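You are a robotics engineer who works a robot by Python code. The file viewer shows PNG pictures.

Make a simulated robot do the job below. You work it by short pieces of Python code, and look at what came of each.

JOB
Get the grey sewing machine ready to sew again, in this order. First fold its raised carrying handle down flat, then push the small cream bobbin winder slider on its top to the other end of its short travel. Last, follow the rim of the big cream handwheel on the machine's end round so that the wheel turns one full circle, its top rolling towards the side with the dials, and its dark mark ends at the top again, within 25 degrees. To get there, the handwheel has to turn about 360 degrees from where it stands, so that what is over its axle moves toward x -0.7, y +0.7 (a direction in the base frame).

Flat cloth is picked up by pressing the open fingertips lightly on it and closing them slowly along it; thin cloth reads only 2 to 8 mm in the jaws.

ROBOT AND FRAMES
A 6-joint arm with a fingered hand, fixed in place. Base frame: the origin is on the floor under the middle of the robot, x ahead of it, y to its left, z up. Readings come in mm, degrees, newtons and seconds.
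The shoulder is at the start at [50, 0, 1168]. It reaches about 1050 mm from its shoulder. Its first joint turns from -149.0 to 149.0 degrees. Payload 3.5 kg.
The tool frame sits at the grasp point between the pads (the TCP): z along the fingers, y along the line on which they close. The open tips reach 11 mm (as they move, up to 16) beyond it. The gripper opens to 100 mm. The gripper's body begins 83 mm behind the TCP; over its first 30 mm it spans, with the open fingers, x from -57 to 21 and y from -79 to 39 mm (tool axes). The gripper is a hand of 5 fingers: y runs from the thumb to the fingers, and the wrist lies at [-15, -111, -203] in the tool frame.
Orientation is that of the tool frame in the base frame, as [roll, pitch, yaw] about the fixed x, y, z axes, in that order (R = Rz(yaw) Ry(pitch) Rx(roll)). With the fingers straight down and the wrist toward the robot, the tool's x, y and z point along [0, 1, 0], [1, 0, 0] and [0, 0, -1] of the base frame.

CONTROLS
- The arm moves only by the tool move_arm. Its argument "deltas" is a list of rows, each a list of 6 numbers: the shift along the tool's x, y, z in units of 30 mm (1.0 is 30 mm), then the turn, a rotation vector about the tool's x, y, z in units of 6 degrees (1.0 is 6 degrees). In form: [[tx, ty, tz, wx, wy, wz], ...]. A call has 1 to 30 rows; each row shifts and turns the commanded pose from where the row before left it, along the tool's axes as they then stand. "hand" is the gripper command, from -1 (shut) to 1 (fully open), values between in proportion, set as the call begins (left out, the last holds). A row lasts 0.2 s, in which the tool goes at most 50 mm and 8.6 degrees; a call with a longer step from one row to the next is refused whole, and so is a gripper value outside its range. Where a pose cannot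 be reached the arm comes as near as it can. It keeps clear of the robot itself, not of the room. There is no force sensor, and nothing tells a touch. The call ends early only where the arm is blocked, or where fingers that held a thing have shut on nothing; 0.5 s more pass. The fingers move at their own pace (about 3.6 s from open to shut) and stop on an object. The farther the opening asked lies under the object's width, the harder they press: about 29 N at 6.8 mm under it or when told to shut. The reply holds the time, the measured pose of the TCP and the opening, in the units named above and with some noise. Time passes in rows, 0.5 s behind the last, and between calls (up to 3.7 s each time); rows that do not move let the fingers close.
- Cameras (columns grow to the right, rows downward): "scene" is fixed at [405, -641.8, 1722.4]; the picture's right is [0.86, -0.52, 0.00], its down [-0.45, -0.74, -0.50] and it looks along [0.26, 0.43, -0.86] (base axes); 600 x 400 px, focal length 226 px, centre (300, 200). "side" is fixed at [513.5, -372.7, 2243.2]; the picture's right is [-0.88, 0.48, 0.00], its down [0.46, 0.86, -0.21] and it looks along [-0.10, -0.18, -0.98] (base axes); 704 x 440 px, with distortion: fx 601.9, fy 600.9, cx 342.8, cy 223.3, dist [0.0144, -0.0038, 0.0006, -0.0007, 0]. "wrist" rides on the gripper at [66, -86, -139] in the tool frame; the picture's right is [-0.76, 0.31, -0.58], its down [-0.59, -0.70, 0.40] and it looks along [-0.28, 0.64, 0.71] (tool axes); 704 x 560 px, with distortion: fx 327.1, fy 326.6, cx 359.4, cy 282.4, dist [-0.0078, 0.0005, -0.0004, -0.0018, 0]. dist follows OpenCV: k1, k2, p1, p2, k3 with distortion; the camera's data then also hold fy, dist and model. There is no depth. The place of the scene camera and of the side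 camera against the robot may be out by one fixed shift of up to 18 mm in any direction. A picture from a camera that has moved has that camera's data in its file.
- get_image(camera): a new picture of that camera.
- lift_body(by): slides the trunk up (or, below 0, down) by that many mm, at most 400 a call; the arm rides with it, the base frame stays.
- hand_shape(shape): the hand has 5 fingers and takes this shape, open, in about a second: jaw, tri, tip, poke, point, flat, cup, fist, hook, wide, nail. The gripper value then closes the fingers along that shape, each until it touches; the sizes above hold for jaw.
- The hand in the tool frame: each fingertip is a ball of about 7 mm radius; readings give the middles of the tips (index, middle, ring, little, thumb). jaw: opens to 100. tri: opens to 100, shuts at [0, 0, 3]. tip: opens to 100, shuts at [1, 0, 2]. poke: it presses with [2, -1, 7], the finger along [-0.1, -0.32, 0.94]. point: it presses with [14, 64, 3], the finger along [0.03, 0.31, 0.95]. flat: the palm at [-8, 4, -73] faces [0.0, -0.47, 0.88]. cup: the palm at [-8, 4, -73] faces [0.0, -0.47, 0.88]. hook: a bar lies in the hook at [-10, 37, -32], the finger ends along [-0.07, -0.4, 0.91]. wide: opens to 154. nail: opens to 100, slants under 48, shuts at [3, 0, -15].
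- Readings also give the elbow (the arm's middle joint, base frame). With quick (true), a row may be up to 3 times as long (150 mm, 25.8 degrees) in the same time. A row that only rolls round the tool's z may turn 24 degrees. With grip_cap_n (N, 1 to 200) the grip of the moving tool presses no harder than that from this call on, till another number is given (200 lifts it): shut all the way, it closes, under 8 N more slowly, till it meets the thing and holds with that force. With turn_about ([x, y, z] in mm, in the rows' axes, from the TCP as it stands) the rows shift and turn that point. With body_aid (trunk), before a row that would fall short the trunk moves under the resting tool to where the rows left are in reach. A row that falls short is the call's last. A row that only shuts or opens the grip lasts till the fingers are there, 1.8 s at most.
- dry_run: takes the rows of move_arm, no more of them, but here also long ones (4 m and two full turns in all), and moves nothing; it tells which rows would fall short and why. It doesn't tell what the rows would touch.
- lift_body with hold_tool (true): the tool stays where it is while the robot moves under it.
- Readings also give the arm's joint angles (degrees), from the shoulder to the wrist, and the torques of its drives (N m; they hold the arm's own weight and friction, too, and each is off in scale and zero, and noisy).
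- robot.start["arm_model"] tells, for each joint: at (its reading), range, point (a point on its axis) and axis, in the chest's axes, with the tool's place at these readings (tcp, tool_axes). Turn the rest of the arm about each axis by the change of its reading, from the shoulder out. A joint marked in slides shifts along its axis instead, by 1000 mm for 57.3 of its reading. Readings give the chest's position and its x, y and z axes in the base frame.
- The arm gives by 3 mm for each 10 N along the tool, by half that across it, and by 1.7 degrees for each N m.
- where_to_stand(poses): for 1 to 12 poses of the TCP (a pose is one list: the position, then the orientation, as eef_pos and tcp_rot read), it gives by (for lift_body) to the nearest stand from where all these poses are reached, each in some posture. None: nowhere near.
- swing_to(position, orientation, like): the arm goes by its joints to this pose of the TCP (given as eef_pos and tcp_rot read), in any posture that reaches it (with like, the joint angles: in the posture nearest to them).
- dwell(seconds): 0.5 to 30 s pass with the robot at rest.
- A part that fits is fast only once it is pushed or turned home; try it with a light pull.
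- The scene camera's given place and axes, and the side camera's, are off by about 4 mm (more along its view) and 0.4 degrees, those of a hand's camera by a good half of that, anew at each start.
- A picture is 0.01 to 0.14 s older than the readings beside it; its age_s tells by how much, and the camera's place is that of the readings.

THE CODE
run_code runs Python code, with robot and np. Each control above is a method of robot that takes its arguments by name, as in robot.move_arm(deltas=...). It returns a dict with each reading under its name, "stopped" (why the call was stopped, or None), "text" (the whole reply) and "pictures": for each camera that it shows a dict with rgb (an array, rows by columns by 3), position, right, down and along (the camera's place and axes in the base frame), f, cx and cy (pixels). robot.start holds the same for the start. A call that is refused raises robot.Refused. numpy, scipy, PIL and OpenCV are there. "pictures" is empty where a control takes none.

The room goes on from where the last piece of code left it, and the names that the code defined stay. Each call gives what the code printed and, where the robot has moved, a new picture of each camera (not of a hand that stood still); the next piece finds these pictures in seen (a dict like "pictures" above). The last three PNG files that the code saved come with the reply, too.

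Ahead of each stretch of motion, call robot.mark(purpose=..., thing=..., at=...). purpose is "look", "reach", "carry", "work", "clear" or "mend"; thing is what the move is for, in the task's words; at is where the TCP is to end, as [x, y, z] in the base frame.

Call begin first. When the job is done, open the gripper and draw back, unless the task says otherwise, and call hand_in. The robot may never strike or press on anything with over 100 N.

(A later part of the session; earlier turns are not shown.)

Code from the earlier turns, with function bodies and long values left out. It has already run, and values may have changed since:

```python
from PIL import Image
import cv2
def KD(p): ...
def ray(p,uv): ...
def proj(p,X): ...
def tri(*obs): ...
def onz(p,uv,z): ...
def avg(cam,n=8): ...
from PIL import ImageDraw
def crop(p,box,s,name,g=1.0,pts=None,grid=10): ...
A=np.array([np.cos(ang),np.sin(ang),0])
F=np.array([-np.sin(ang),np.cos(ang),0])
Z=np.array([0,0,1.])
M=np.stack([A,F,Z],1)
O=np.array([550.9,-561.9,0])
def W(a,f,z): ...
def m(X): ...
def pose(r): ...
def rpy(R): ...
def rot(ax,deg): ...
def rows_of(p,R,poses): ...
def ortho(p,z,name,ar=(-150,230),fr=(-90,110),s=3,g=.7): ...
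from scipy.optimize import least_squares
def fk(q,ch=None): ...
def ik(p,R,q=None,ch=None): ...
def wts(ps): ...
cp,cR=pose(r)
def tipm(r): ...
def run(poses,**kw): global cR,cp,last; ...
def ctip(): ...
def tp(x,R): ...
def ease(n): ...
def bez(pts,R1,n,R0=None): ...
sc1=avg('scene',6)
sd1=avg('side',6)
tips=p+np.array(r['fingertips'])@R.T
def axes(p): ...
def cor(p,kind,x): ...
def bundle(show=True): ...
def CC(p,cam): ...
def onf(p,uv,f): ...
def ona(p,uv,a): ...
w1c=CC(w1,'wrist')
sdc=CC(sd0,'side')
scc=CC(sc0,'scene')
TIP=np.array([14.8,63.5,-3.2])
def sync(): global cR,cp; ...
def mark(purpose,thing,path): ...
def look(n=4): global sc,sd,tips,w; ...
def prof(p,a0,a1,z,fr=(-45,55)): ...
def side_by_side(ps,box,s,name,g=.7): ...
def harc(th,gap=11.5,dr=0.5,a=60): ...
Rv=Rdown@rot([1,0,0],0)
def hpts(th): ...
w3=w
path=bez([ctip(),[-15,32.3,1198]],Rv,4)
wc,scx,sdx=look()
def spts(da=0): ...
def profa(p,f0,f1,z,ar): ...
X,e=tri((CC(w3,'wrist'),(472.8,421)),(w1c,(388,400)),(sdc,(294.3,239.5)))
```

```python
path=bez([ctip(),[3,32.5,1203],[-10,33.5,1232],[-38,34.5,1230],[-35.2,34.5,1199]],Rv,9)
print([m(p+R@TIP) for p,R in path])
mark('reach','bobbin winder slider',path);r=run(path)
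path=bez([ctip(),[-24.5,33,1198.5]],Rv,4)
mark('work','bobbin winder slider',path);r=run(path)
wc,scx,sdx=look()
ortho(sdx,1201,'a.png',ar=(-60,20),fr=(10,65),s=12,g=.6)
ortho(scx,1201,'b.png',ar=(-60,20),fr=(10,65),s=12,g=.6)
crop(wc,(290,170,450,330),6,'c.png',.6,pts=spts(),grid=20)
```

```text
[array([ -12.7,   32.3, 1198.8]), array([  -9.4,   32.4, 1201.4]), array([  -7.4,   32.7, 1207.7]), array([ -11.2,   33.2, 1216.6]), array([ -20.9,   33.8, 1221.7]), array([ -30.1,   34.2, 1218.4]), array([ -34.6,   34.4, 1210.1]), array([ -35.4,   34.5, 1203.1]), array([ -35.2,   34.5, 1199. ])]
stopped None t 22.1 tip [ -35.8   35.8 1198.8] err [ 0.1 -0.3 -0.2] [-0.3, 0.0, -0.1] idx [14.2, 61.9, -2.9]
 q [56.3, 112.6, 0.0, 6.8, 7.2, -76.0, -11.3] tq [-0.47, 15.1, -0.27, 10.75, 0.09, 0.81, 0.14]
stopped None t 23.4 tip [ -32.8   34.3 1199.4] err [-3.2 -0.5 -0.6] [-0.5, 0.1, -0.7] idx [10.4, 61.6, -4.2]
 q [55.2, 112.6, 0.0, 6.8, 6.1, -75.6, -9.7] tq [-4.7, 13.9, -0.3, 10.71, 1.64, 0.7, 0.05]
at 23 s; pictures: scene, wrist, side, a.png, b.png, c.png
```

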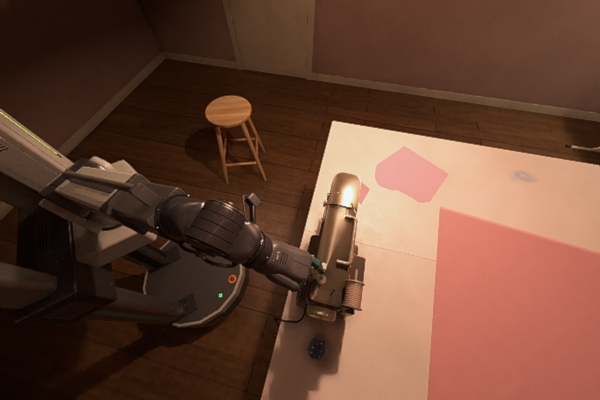

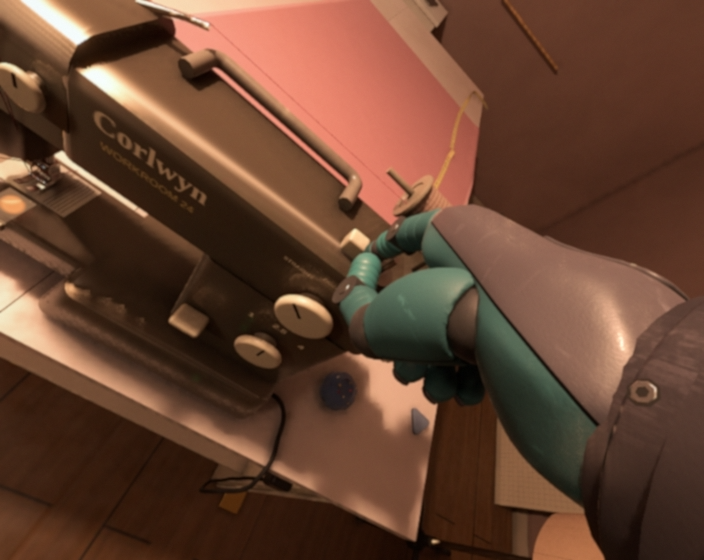

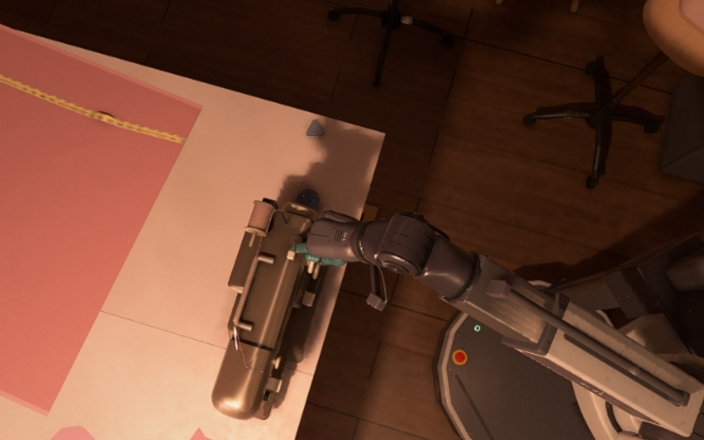

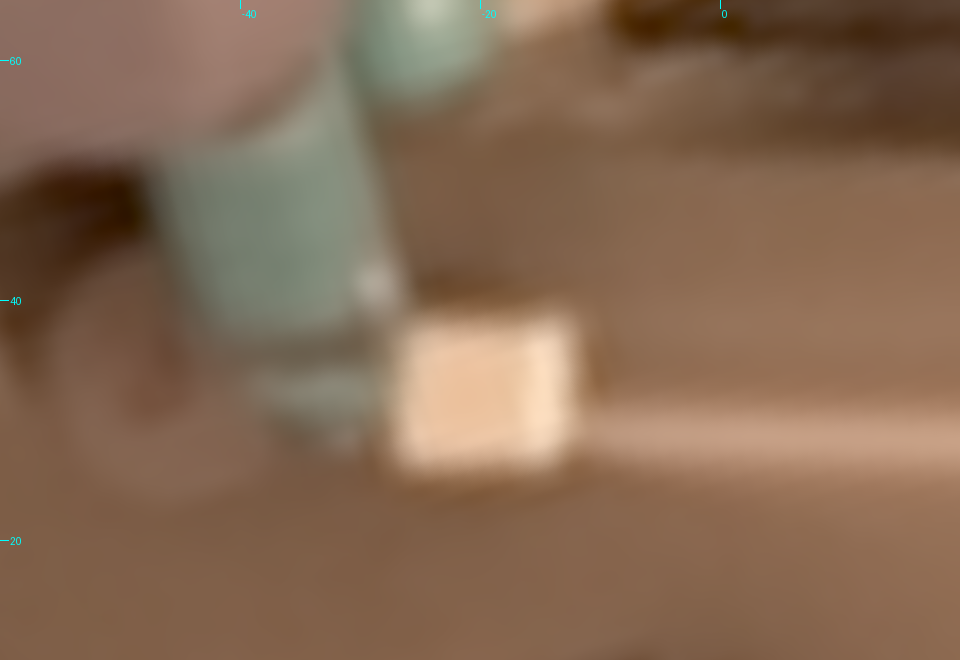

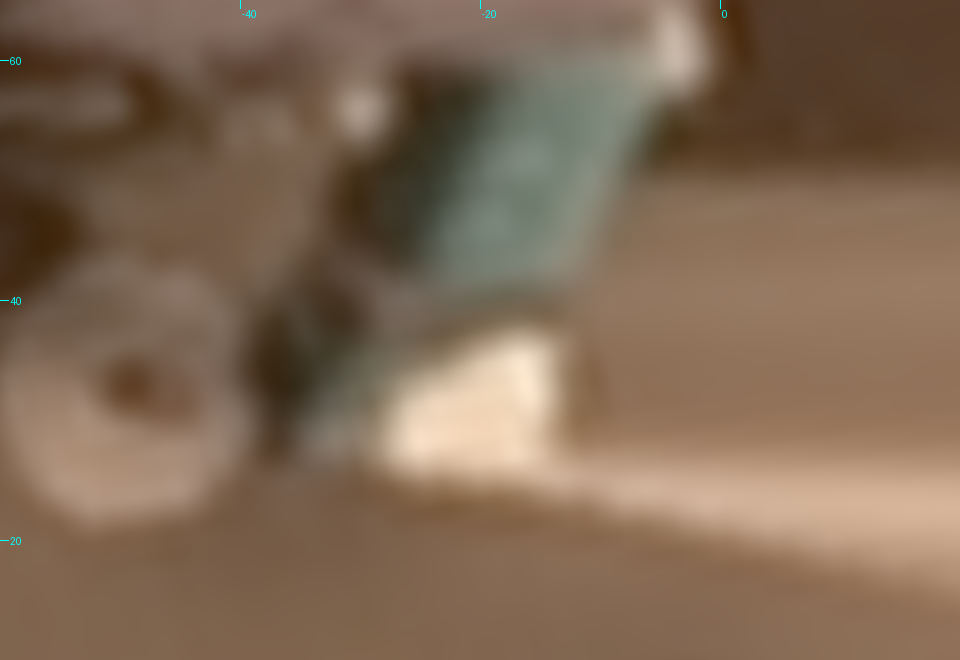

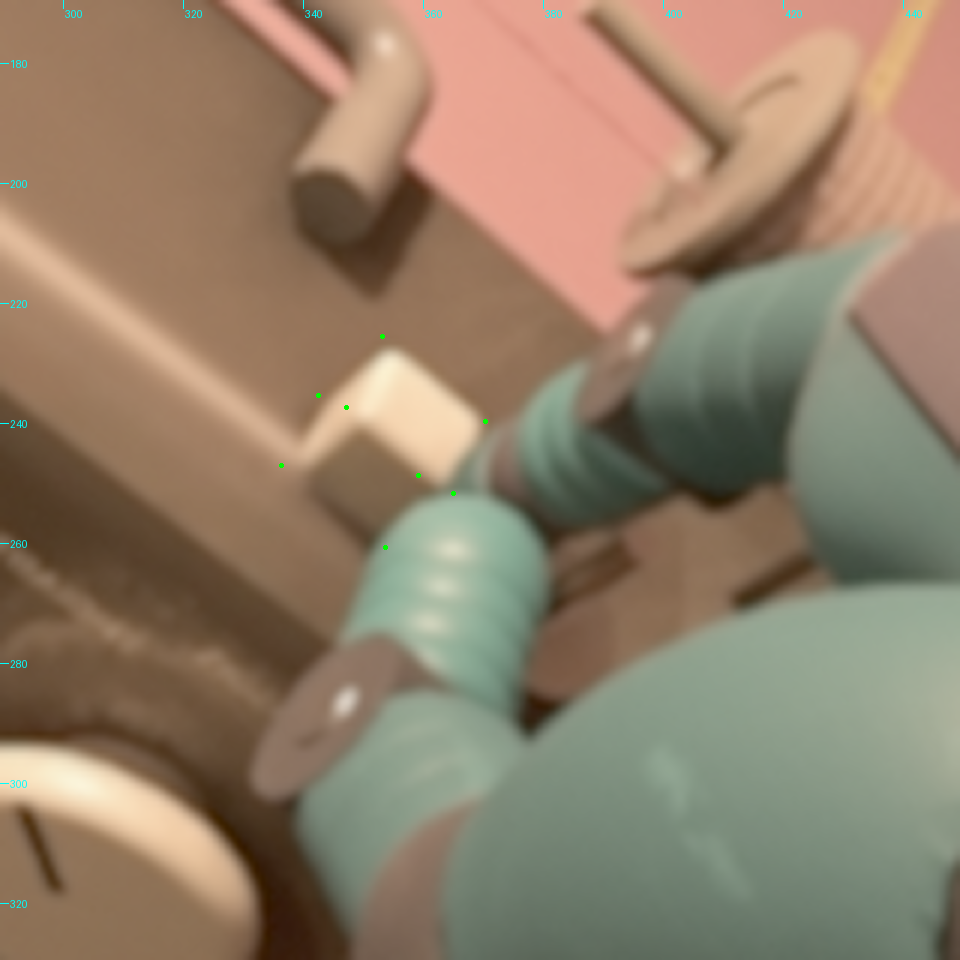

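```python
def edge(x,v,sgn):
    g=np.clip(sgn*np.gradient(v),0,None)**3;return round(float((x*g).sum()/g.sum()),2)
for p in (sdc,sdx,scc,scx):
    x,v=profa(p,28,32,1201,(-19,-5));x2,v2=prof(p,-24,-17,1201,(20,45))
    print(np.round(v[::2]).astype(int),edge(x,v,-1),edge(x2,v2,1),edge(x2,v2,-1))
for p in (sdc,sdx,scc,scx):
    x,v=profa(p,-45,-35,1208,(-22,-5));x2,v2=profa(p,0,20,1190,(130,150));print(edge(x,v,-1),edge(x2,v2,-1))
w5=w
```

```text
[176 176 180 193 199 184 147 115  96  94  95  97  99 100] -13.01 26.7 38.58
[169 168 173 189 197 185 151 118  99  96  98 100 102 103] -12.92 26.34 38.04
[196 201 201 195 170 129  94  70  67  68  71  73  73  73] -14.12 25.62 37.89
[189 192 193 188 165 127  93  71  68  69  72  75  75  75] -14.09 25.4 35.77
-14.75 138.37
-14.73 138.38
-13.87 142.89
-13.91 143.01
at 23 s; pictures: none, as the robot has not moved
```

```python
sdy=CC(avg('side',16),'side');scy=CC(avg('scene',16),'scene')
for p in (sdc,CC(sd1,'side'),sdx,sdy):
    x2,v2=prof(p,-22,-15,1201,(21,45));print(np.round(v2[::2]).astype(int))
for p in (scc,CC(sc1,'scene'),scx,scy):
    x2,v2=prof(p,-22,-15,1201,(21,45));print(np.round(v2[::2]).astype(int))
for p in (sdc,sdy,scc,scy):
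    x,v=prof(p,-10,10,1190,(-70,-50));x2,v2=prof(p,180,210,1190,(-40,-15));print(edge(x,v,-1),edge(x2,v2,-1))
ortho(sdc,1201,'a.png',ar=(-40,0),fr=(15,50),s=16,g=.6);ortho(sdy,1201,'b.png',ar=(-40,0),fr=(15,50),s=16,g=.6)
Image.fromarray(np.hstack([np.array(Image.open('a.png')),np.array(Image.open('b.png'))])).save('a.png')
import os;os.remove('b.png')
```

```text
[ 54  54  51  50  59  88 128 165 182 186 186 186 186 188 190 190 177 143  96  62  49  50  54  56]
[54 53 50 47 44 44 46 49 51 51 50 50 51 53 55 56 56 57 57 57 57 58 58 58]
[ 55  53  50  52  66  97 137 167 176 177 175 174 173 174 175 171 148 110  74  52  44  45  48  49]
[ 55  53  51  52  66  97 137 167 176 177 175 174 174 174 175 171 148 111  74  51  43  45  47  49]
[ 53  52  56  76 110 147 177 190 195 193 194 196 198 200 198 184 158 118  87  69  64  65  65  64]
[ 52  51  55  76 110 147 177 190 194 192 193 195 197 199 198 183 157 117  86  68  63  64  64  63]
[ 56  56  61  83 118 154 178 184 186 186 189 193 189 181 166 133  95  63  53  54  60  70  74  73]
[ 56  56  61  82 118 153 178 184 186 186 189 193 189 182 166 134  96  64  54  54  61  70  74  73]
-59.3 -28.77
-59.31 -28.78
-59.59 -26.96
-59.6 -27.0
at 23 s; pictures: a.png
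```

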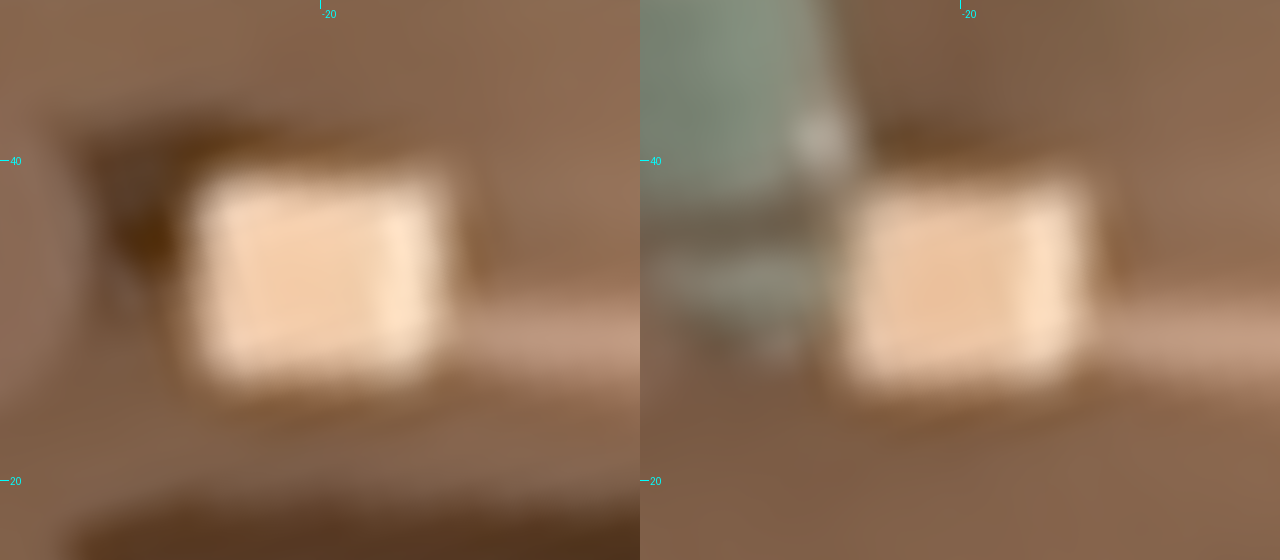

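```python
path=bez([ctip(),[-41,33,1199],[-38,42,1199],[-33,53,1198],[-20.2,48.5,1197]],Rv,7)
print([m(p+R@TIP) for p,R in path])
mark('reach','bobbin winder slider',path);r=run(path)
path=bez([ctip(),[-20.2,30,1197]],Rv,5)
mark('work','bobbin winder slider',path);r=run(path)
wc,scx,sdx=look()
ortho(sdx,1201,'a.png',ar=(-60,20),fr=(-5,55),s=12,g=.6)
crop(wc,(290,170,450,330),6,'c.png',.6,pts=spts(),grid=20)
for p in (sdx,scx):
    x2,v2=prof(p,-24,-17,1201,(0,35));print(edge(x2,v2,1))
```

```text
[array([ -27.5,   33.1, 1198.6]), array([ -32.6,   34.4, 1198.7]), array([ -36. ,   39. , 1198.8]), array([ -33.6,   45.6, 1198.3]), array([ -27.6,   49.2, 1197.7]), array([ -22.6,   49.2, 1197.2]), array([ -20.2,   48.5, 1197. ])]
stopped None t 25.2 tip [ -20.9   48.8 1198.5] err [-0.3 -1.2  0.3] [-0.4, 0.2, -0.1] idx [14.5, 62.0, -4.0]
 q [55.0, 113.1, 0.0, 6.0, 6.3, -76.3, -10.0] tq [0.0, 14.36, -0.24, 11.0, 0.07, 0.78, 0.08]
stopped None t 26.6 tip [ -21.    31.8 1196.3] err [-0.4 -0.2  0.2] [-0.4, 0.2, 0.0] idx [14.4, 61.5, -1.9]
 q [54.7, 112.4, 0.0, 6.9, 6.2, -75.6, -9.9] tq [-0.29, 14.92, -0.11, 11.45, 0.2, 0.91, 0.09]
12.85
11.67
at 27 s; pictures: scene, wrist, side, a.png, c.png
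```

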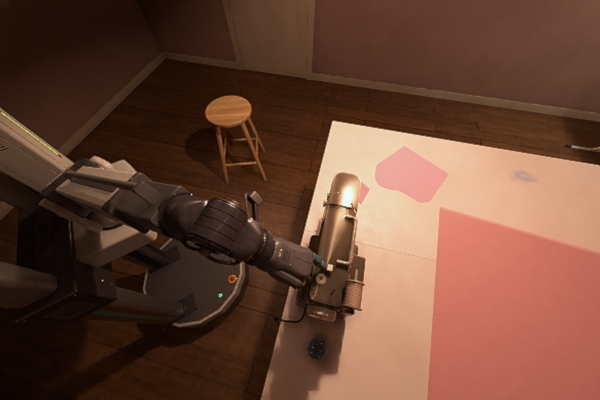

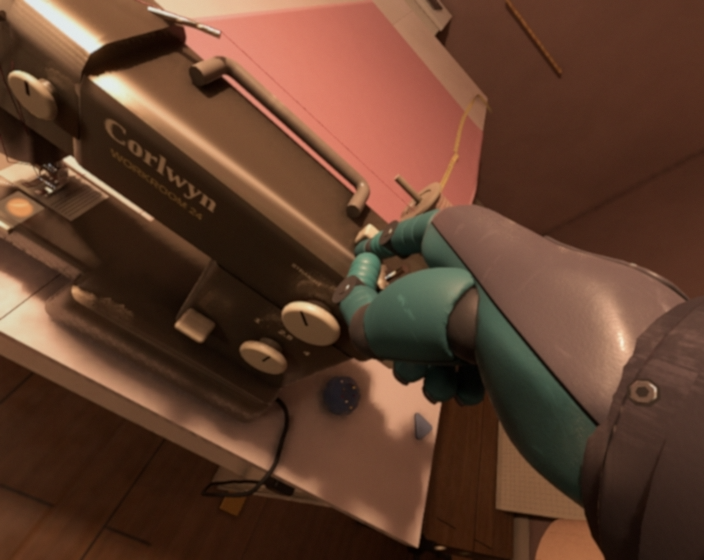

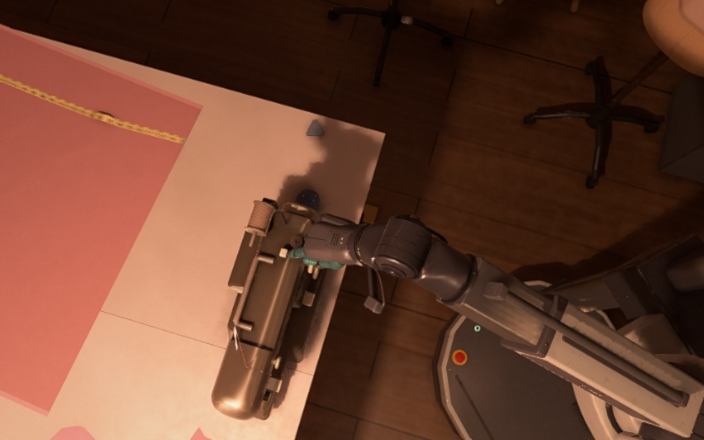

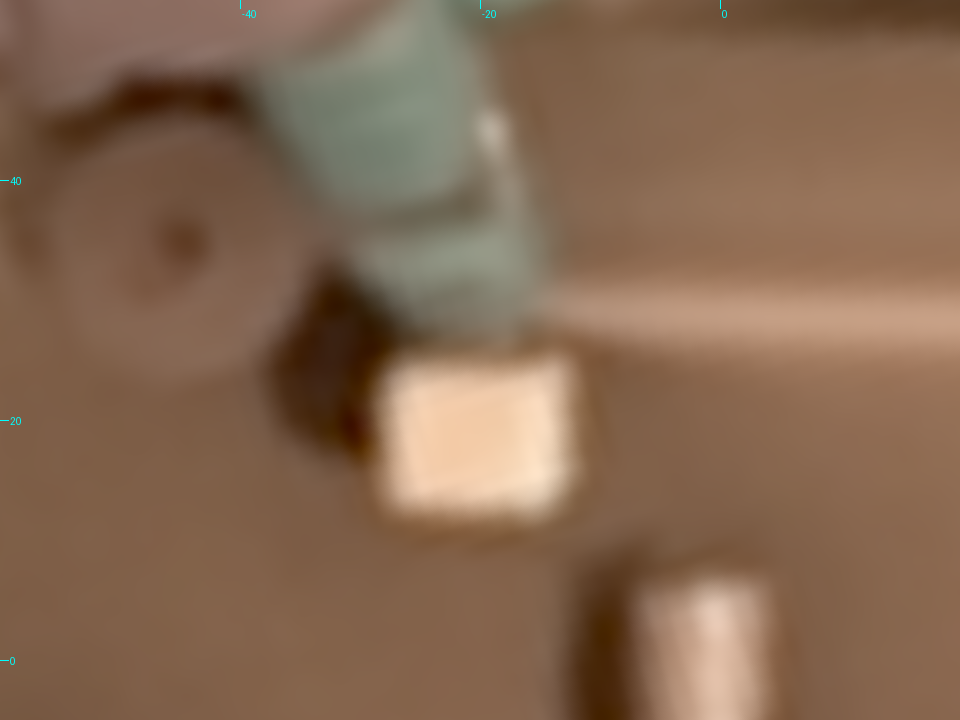

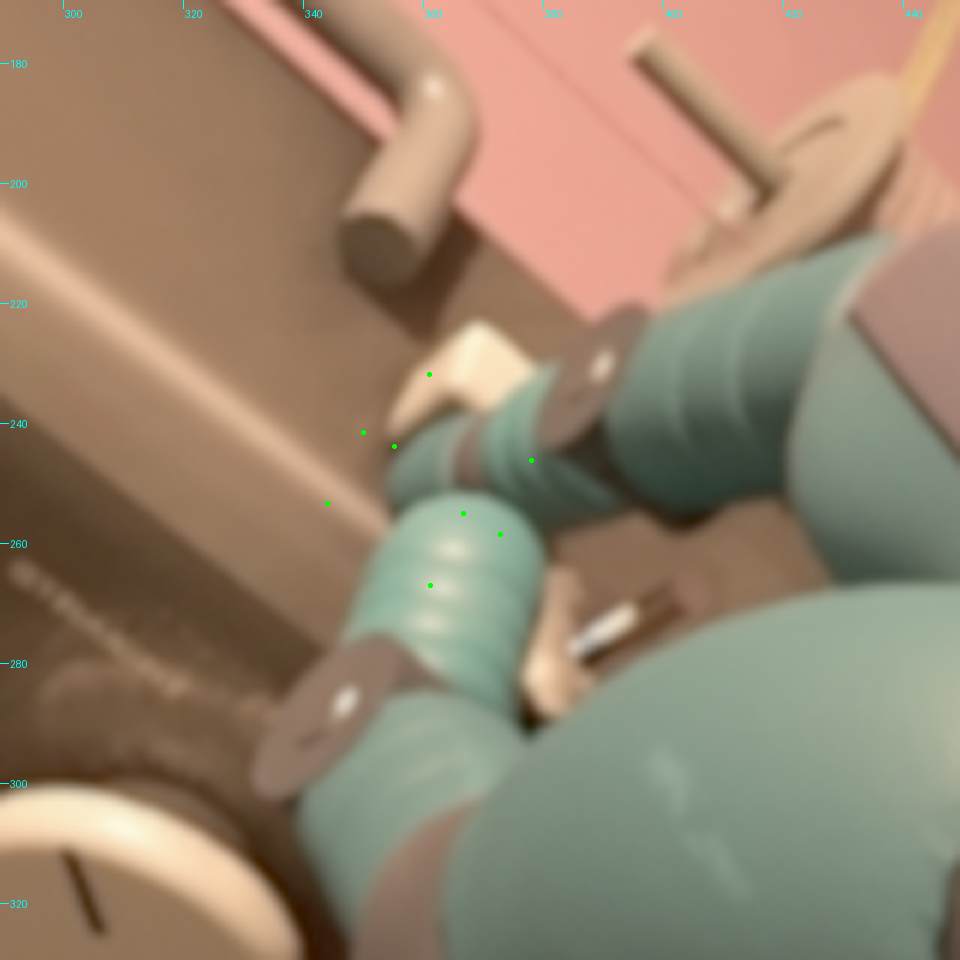

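```python
path=bez([ctip(),[-20.2,23.5,1197.5]],Rv,3)
mark('work','bobbin winder slider',path);r=run(path)
wc,scx,sdx=look()
ortho(sdx,1201,'a.png',ar=(-60,20),fr=(-5,55),s=12,g=.6)
for p in (sdx,scx):
    x2,v2=prof(p,-24,-17,1201,(-5,30));print(edge(x2,v2,1))
```

```text
stopped None t 27.7 tip [ -21.6   30.1 1196.8] err [ 0.6  0.1 -0.2] [-0.7, 0.3, -0.1] idx [12.9, 57.0, -2.1]
 q [54.5, 112.2, 0.0, 7.2, 6.2, -75.2, -9.8] tq [-0.61, 13.51, -0.22, 14.6, 0.25, 1.58, 0.15]
12.66
11.71
at 28 s; pictures: scene, wrist, side, a.png
```

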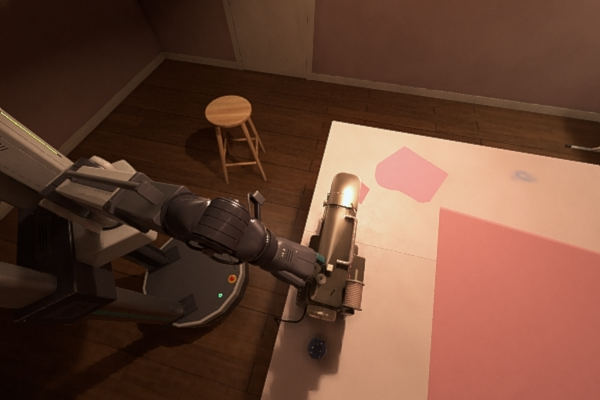

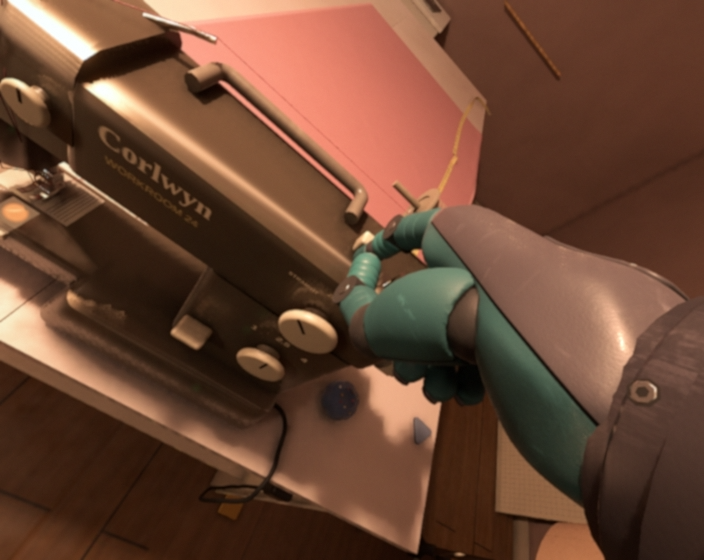

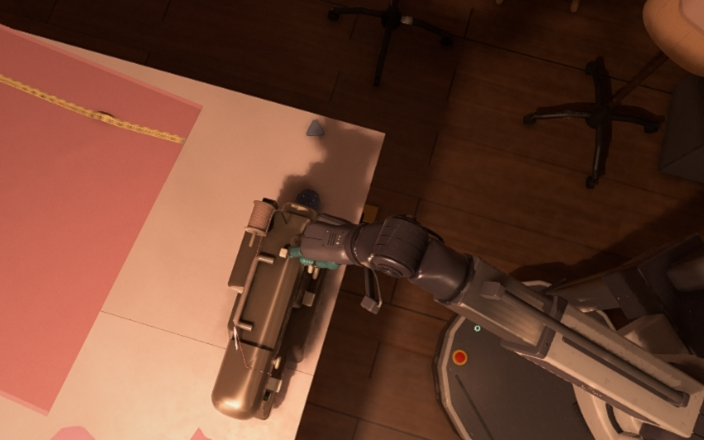

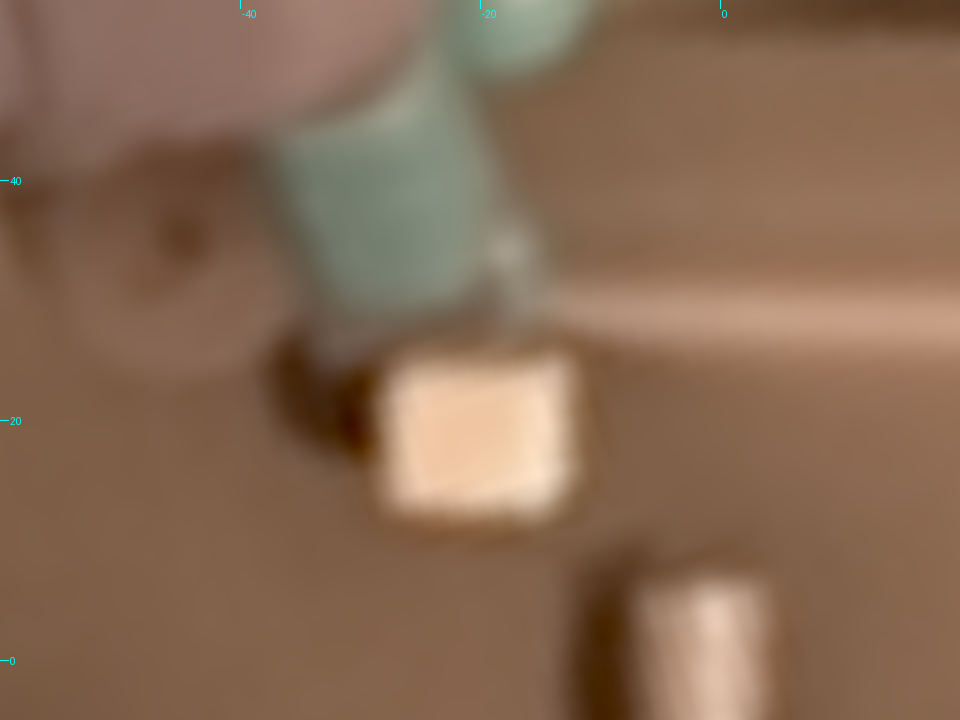

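```python
def circ(a,f,z,r,n=24): return [W(a,f+r*np.sin(t),z+r*np.cos(t)) for t in np.linspace(0,2*np.pi,n,endpoint=False)]
# tangent rays to the rim, projected on the (f,z) plane
obs=[(scc,(305.6,308)),(scc,(335.8,314)),(sdc,(281.8,209)),(sdc,(316.2,217.5)),(w1c,(372,467)),(w1c,(412,423))]
def res(x):
    out=[]
    for p,uv in obs:
        o,d=ray(p,uv);o=m(o)[1:];d=(M.T@d)[1:];d/=np.linalg.norm(d);v=x[:2]-o
        out.append(abs(v[0]*d[1]-v[1]*d[0])-x[2])
    return out
s=least_squares(res,[15,1130,36]);print(s.x,s.fun)
wf,wz,wr=s.x
pp=circ(-108,wf,wz,wr)+circ(-120,wf,wz,wr-4)
crop(scc,(295,290,355,330),16,'a.png',.6,pts=pp)
crop(sdc,(270,190,330,230),16,'b.png',.6,pts=pp)
crop(w1c,(340,400,440,490),10,'c.png',.6,pts=pp)
```

```text
[  16.3 1129.5   32.2] [ 3.1  2.4  0.9  0.9 -3.9 -3.4]
at 28 s; pictures: a.png, b.png, c.png
```

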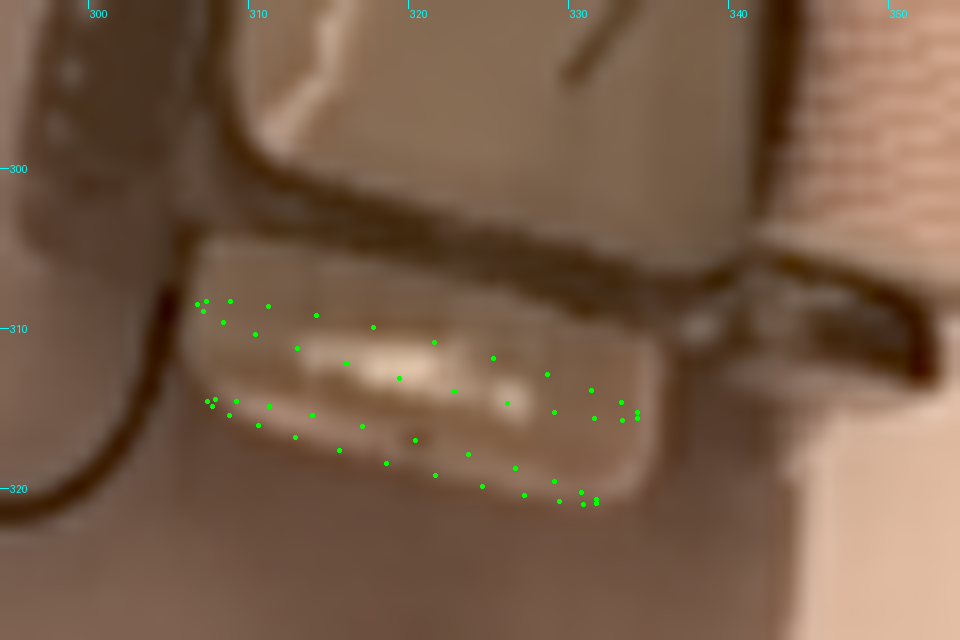

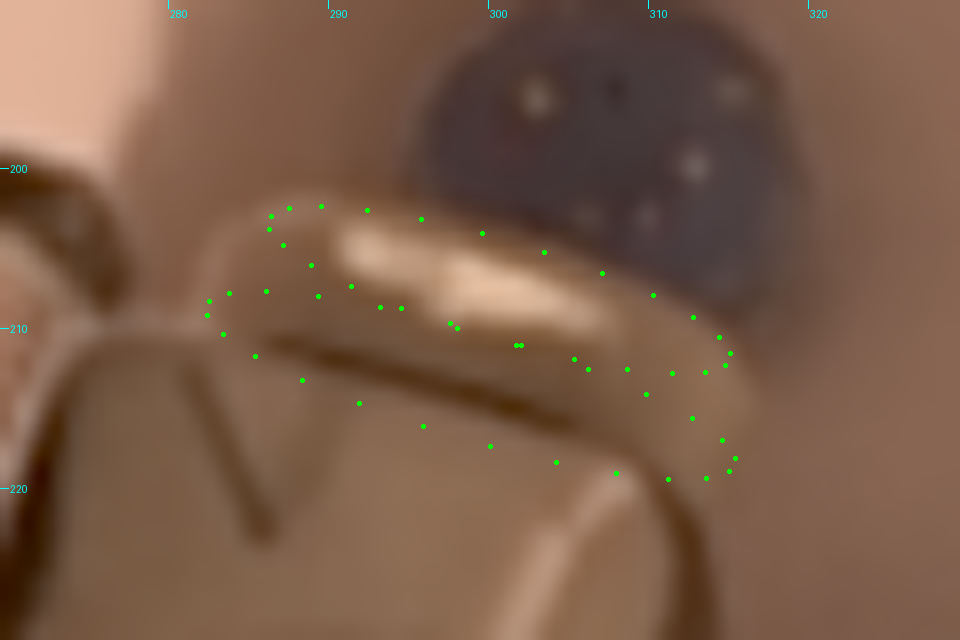

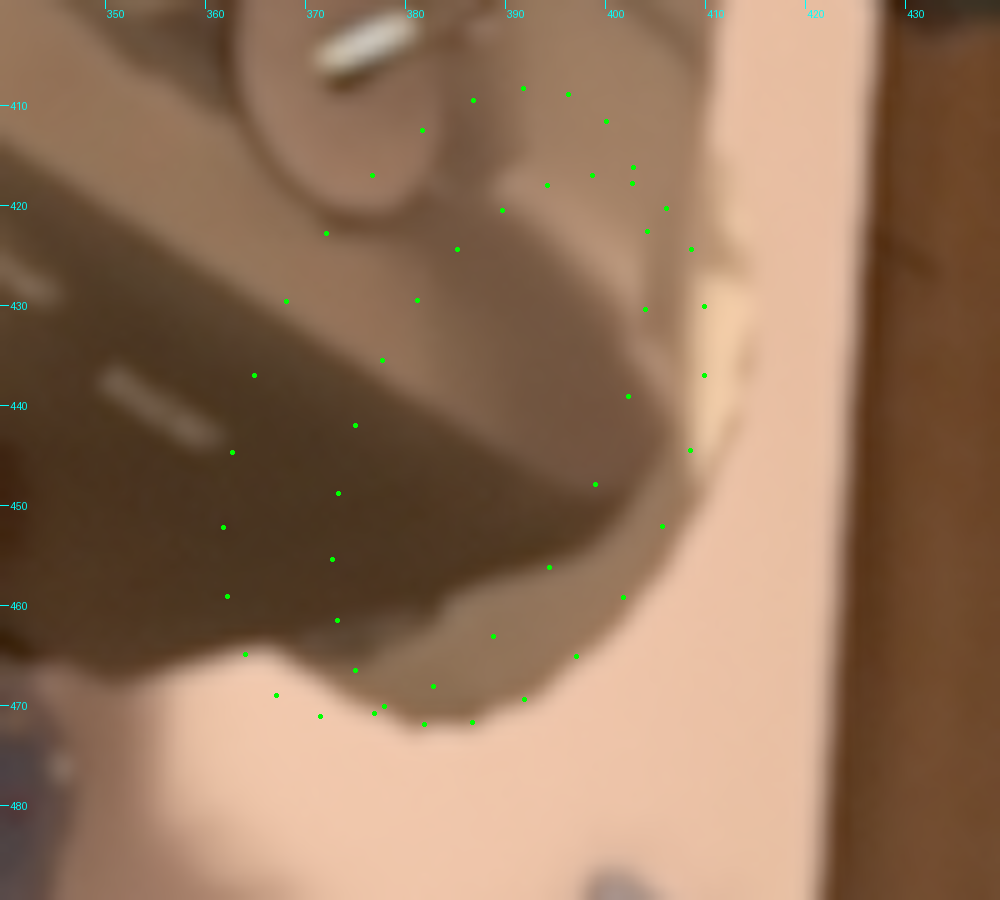

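```python
Rw=np.stack([Z,-F,A],1)@rot([1,0,0],1)
path=bez([ctip(),[-18,80,1235],[-130,110,1235],[-195,85,1135],[-168,52,1112]],Rw,28)
rows=np.array(rows_of(cp,cR,path));print(np.linalg.norm(rows[:,:3],axis=1).max()*30,np.linalg.norm(rows[:,3:],axis=1).max()*6)
path=bez([ctip(),[-18,80,1235],[-130,110,1235],[-195,85,1135],[-168,52,1112]],Rw,20)
d=robot.dry_run(deltas=rows_of(cp,cR,path))['text'];print(d)
if d.startswith('every row'):
    mark('reach','handwheel',path);r=run(path)
    wc,scx,sdx=look(6)
    pp=circ(-108,15.5,1133,34)+circ(-120,15.5,1133,28)
    crop(wc,(240,130,420,310),6,'a.png',.6,pts=pp,grid=20)
    crop(scx,(280,280,360,350),12,'b.png',.6,pts=tips)
    crop(sdx,(270,150,360,230),11,'c.png',.6,pts=tips)
```

```text
17.432247600745452 5.605090630865606
every row is in reach
fingertips at the last pose, as now bent (base frame): [[392.0, -641.0, 1111.0], [307.0, -620.0, 1088.0], [303.0, -621.0, 1075.0], [299.0, -627.0, 1065.0], [357.0, -639.0, 1116.0]]
stopped None t 32.2 tip [-169.5   52.2 1110.5] err [-1.3 -0.9 -1.1] [0.0, 0.2, 0.1] idx [14.4, 62.4, -3.5]
 q [82.8, 82.9, 0.0, 11.6, 89.5, -92.5, -7.3] tq [-0.5, 16.77, -0.08, -2.48, 1.21, -0.04, -0.08]
at 32 s; pictures: scene, wrist, side, a.png, b.png, c.png
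```

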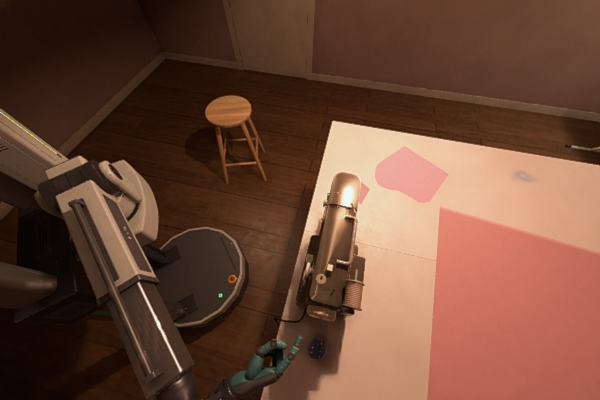

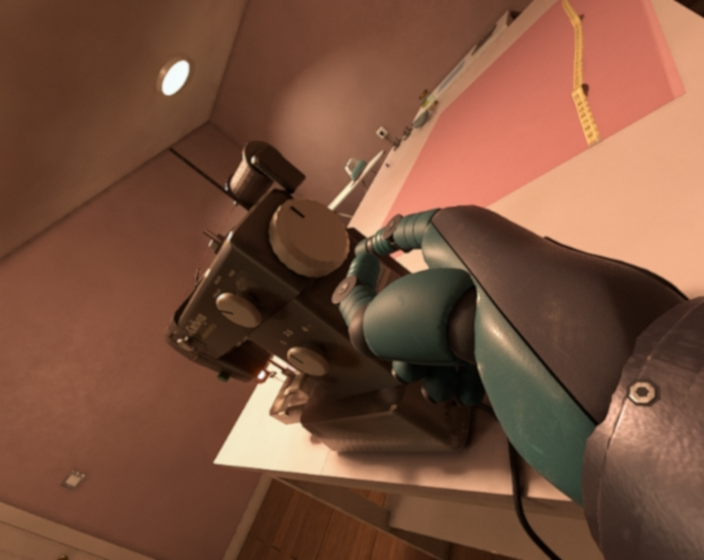

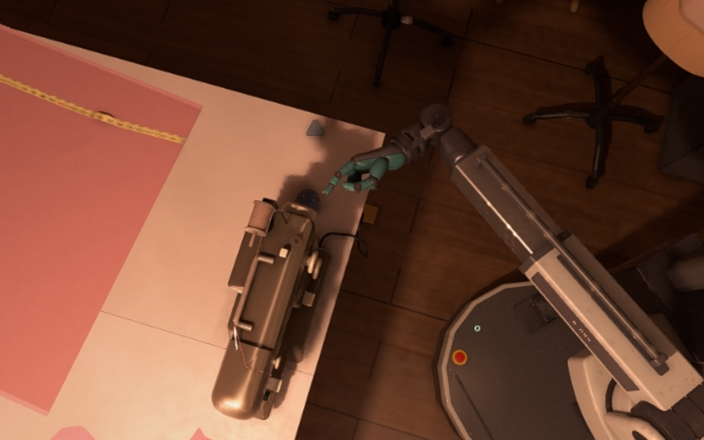

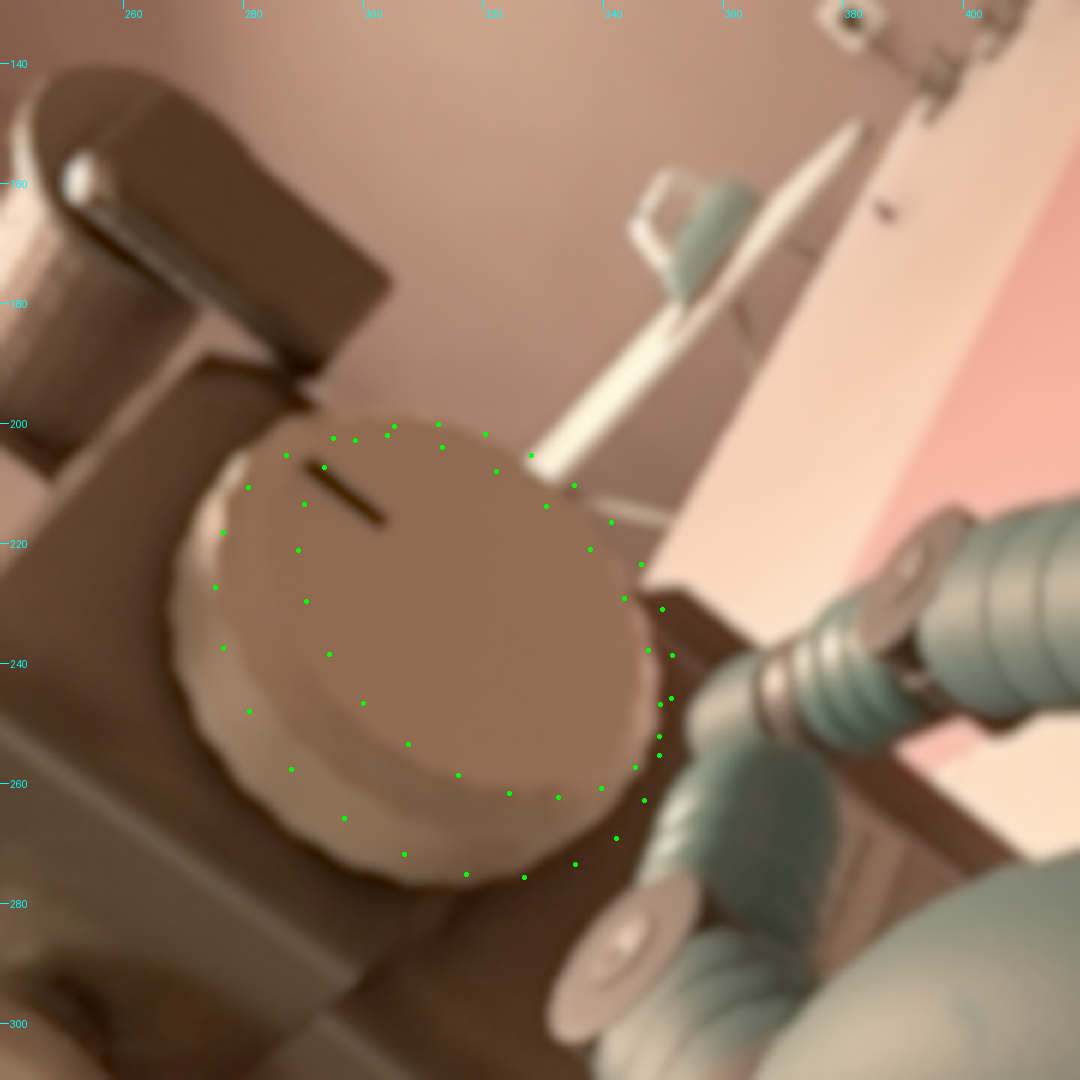

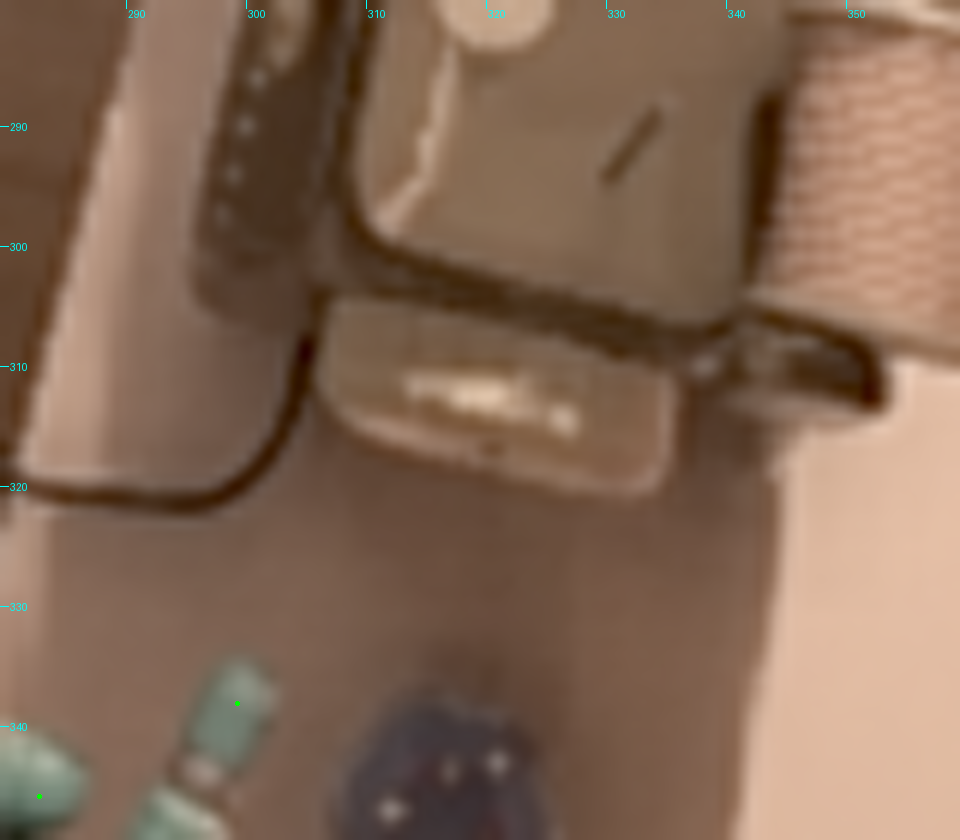

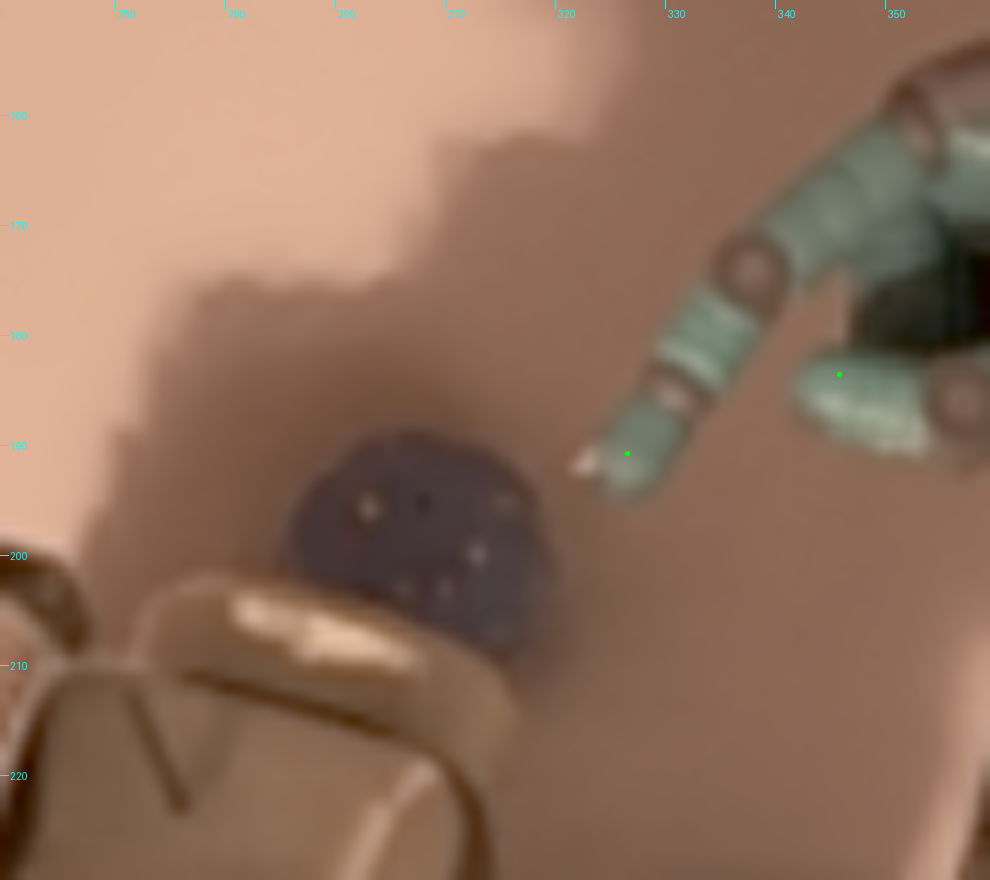

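```python
w6=w;w6c=wc
def face(p,a,name,s=10,g=.6,c=None,fr=(-35,65),zr=(1085,1185)):
    ff,zz=np.meshgrid(np.arange(fr[1],fr[0],-1/s),np.arange(zr[1],zr[0],-1/s))
    X=O+a*A+ff.reshape(-1,1)*F+zz.reshape(-1,1)*Z
    uv=proj(p,X).reshape(ff.shape+(2,)).astype(np.float32)
    im=cv2.remap((300*(p['fl']/255)**g).astype(np.float32),uv[...,0],uv[...,1],cv2.INTER_CUBIC)
    im=Image.fromarray(np.clip(im,0,255).astype(np.uint8));d=ImageDraw.Draw(im)
    for u in range(-30,65,10): x=(fr[1]-u)*s;d.line([x,0,x,8],fill=(0,255,255));d.text((x+2,8),str(u),fill=(0,255,255))
    for v in range(1090,1185,10): y=(zr[1]-v)*s;d.line([0,y,8,y],fill=(0,255,255));d.text((10,y-5),str(v),fill=(0,255,255))
    if c is not None:
        x=(fr[1]-c[0])*s;y=(zr[1]-c[1])*s
        for rr in (.3,c[2]): d.ellipse([x-rr*s,y-rr*s,x+rr*s,y+rr*s],outline=(0,255,0))
    im.save(name)
print('mark',[ona(wc,uv,-120) for uv in [(290.7,206.8),(303.3,216.8)]])
X,e=tri((wc,(297,211.8)),(scx,(320.3,316.9)));print(m(X),e)
# silhouette fit of a rounded disc
def wheelpts(x):
    af,f,z,r,ab,c=x;out=[]
    for t in np.linspace(0,np.pi/2,6):
        out+=circ(af+c-c*np.cos(t),f,z,r-c+c*np.sin(t),72)
    out+=circ(ab,f,z,r,72);return np.array(out)
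sil=[(wc,[(300,199),(312,199.5),(324,204.5),(345,226),(349.3,243),(346,258),(335,270.5),(317,277),(298,273.5),(280,261),(268.5,238),(270,220),(279,205)],1.0),
(scc,[(305.6,308),(335.8,314),(310,316),(315,317.8),(320,319),(326,320.2),(331,320.7)],.5),
(sdc,[(281.8,209),(316.3,215),(289,201.6),(296,202.6),(304,204.8),(311,208.2),(284,204.5)],.5),
(w1c,[(382,472),(392,469.5),(401,462),(408,452),(414.5,437),(373,468.5)],1.2)]
def res(x):
    Pp=wheelpts(x);out=[]
    for p,uvs,sg in sil:
        h=cv2.convexHull(proj(p,Pp).astype(np.float32))
        out+=[cv2.pointPolygonTest(h,tuple(map(float,uv)),True)/sg for uv in uvs]
    return np.array(out)
x0=np.array([-120,16,1134,35,-100,7.])
def jac(x): return np.stack([(res(x+e*.2)-res(x-e*.2))/.4 for e in np.eye(6)],1)
s=least_squares(res,x0,jac);print(s.x,s.fun)
face(wc,s.x[0],'a.png',c=(s.x[1],s.x[2],29))
```

```text
mark [array([-120. ,   17. , 1162.9]), array([-120. ,   16.9, 1151. ])]
[-119.8   16.8 1157. ] [array([-0., -0.]), array([-0., -0.])]
[-121.4   16.4 1136.3   33.5  -99.9   13.4] [ 1.1  0.3  0.2 -0.8 -0.7 -0.5 -0.4  0.6  0.2 -0.5 -0.  -0.1 -1.8 -1.5 -0.4 -0.4 -0.3  0.   0.3 -0.3  1.5 -0.2 -0.9  0.1  0.1  0.6  0.8  0.6  0.5  0.7  0.6
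 -0.8  1.6]
at 32 s; pictures: a.png
```

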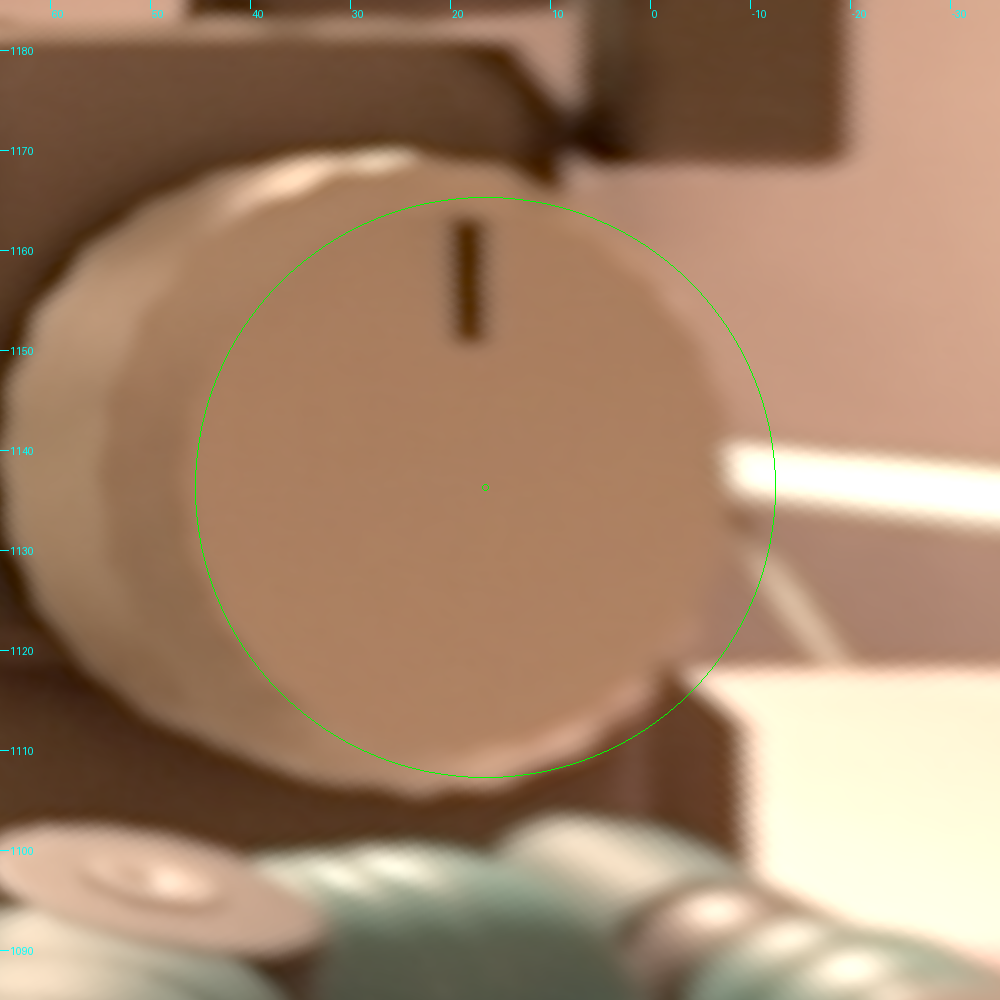

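```python
WF,WZ,WR=16.7,1137.0,23.0
OFF=np.array([1.2,0,1.2])
def wp(th,a=-123,r=WR):   # th from the top, positive towards the dials
    t=np.radians(th);return np.array([a,WF+r*np.sin(t),WZ+r*np.cos(t)])+OFF
tq0=np.array(last['joint torques'])
path=bez([ctip(),wp(180,-152),wp(180,-134),wp(180,-123)],Rw,8)
mark('reach','handwheel',path);r=run(path)
wc,scx,sdx=look()
face(wc,-120,'a.png',c=(WF,WZ,WR),s=8)
crop(scx,(280,290,360,360),11,'b.png',.6,pts=tips)
crop(sdx,(270,160,360,230),10,'c.png',.6,pts=tips)
```

```text
stopped None t 34.0 tip [-125.1   17.2 1114.4] err [-2.8 -0.6 -0.4] [0.02, 0.1, -0.2] idx [14.4, 62.4, -3.5]
 q [78.1, 83.2, 0.0, 11.6, 90.1, -87.5, -6.9] tq [-2.29, 18.14, -0.18, -3.37, 1.32, -0.34, 0.02]
at 34 s; pictures: scene, wrist, side, a.png, b.png, c.png
```

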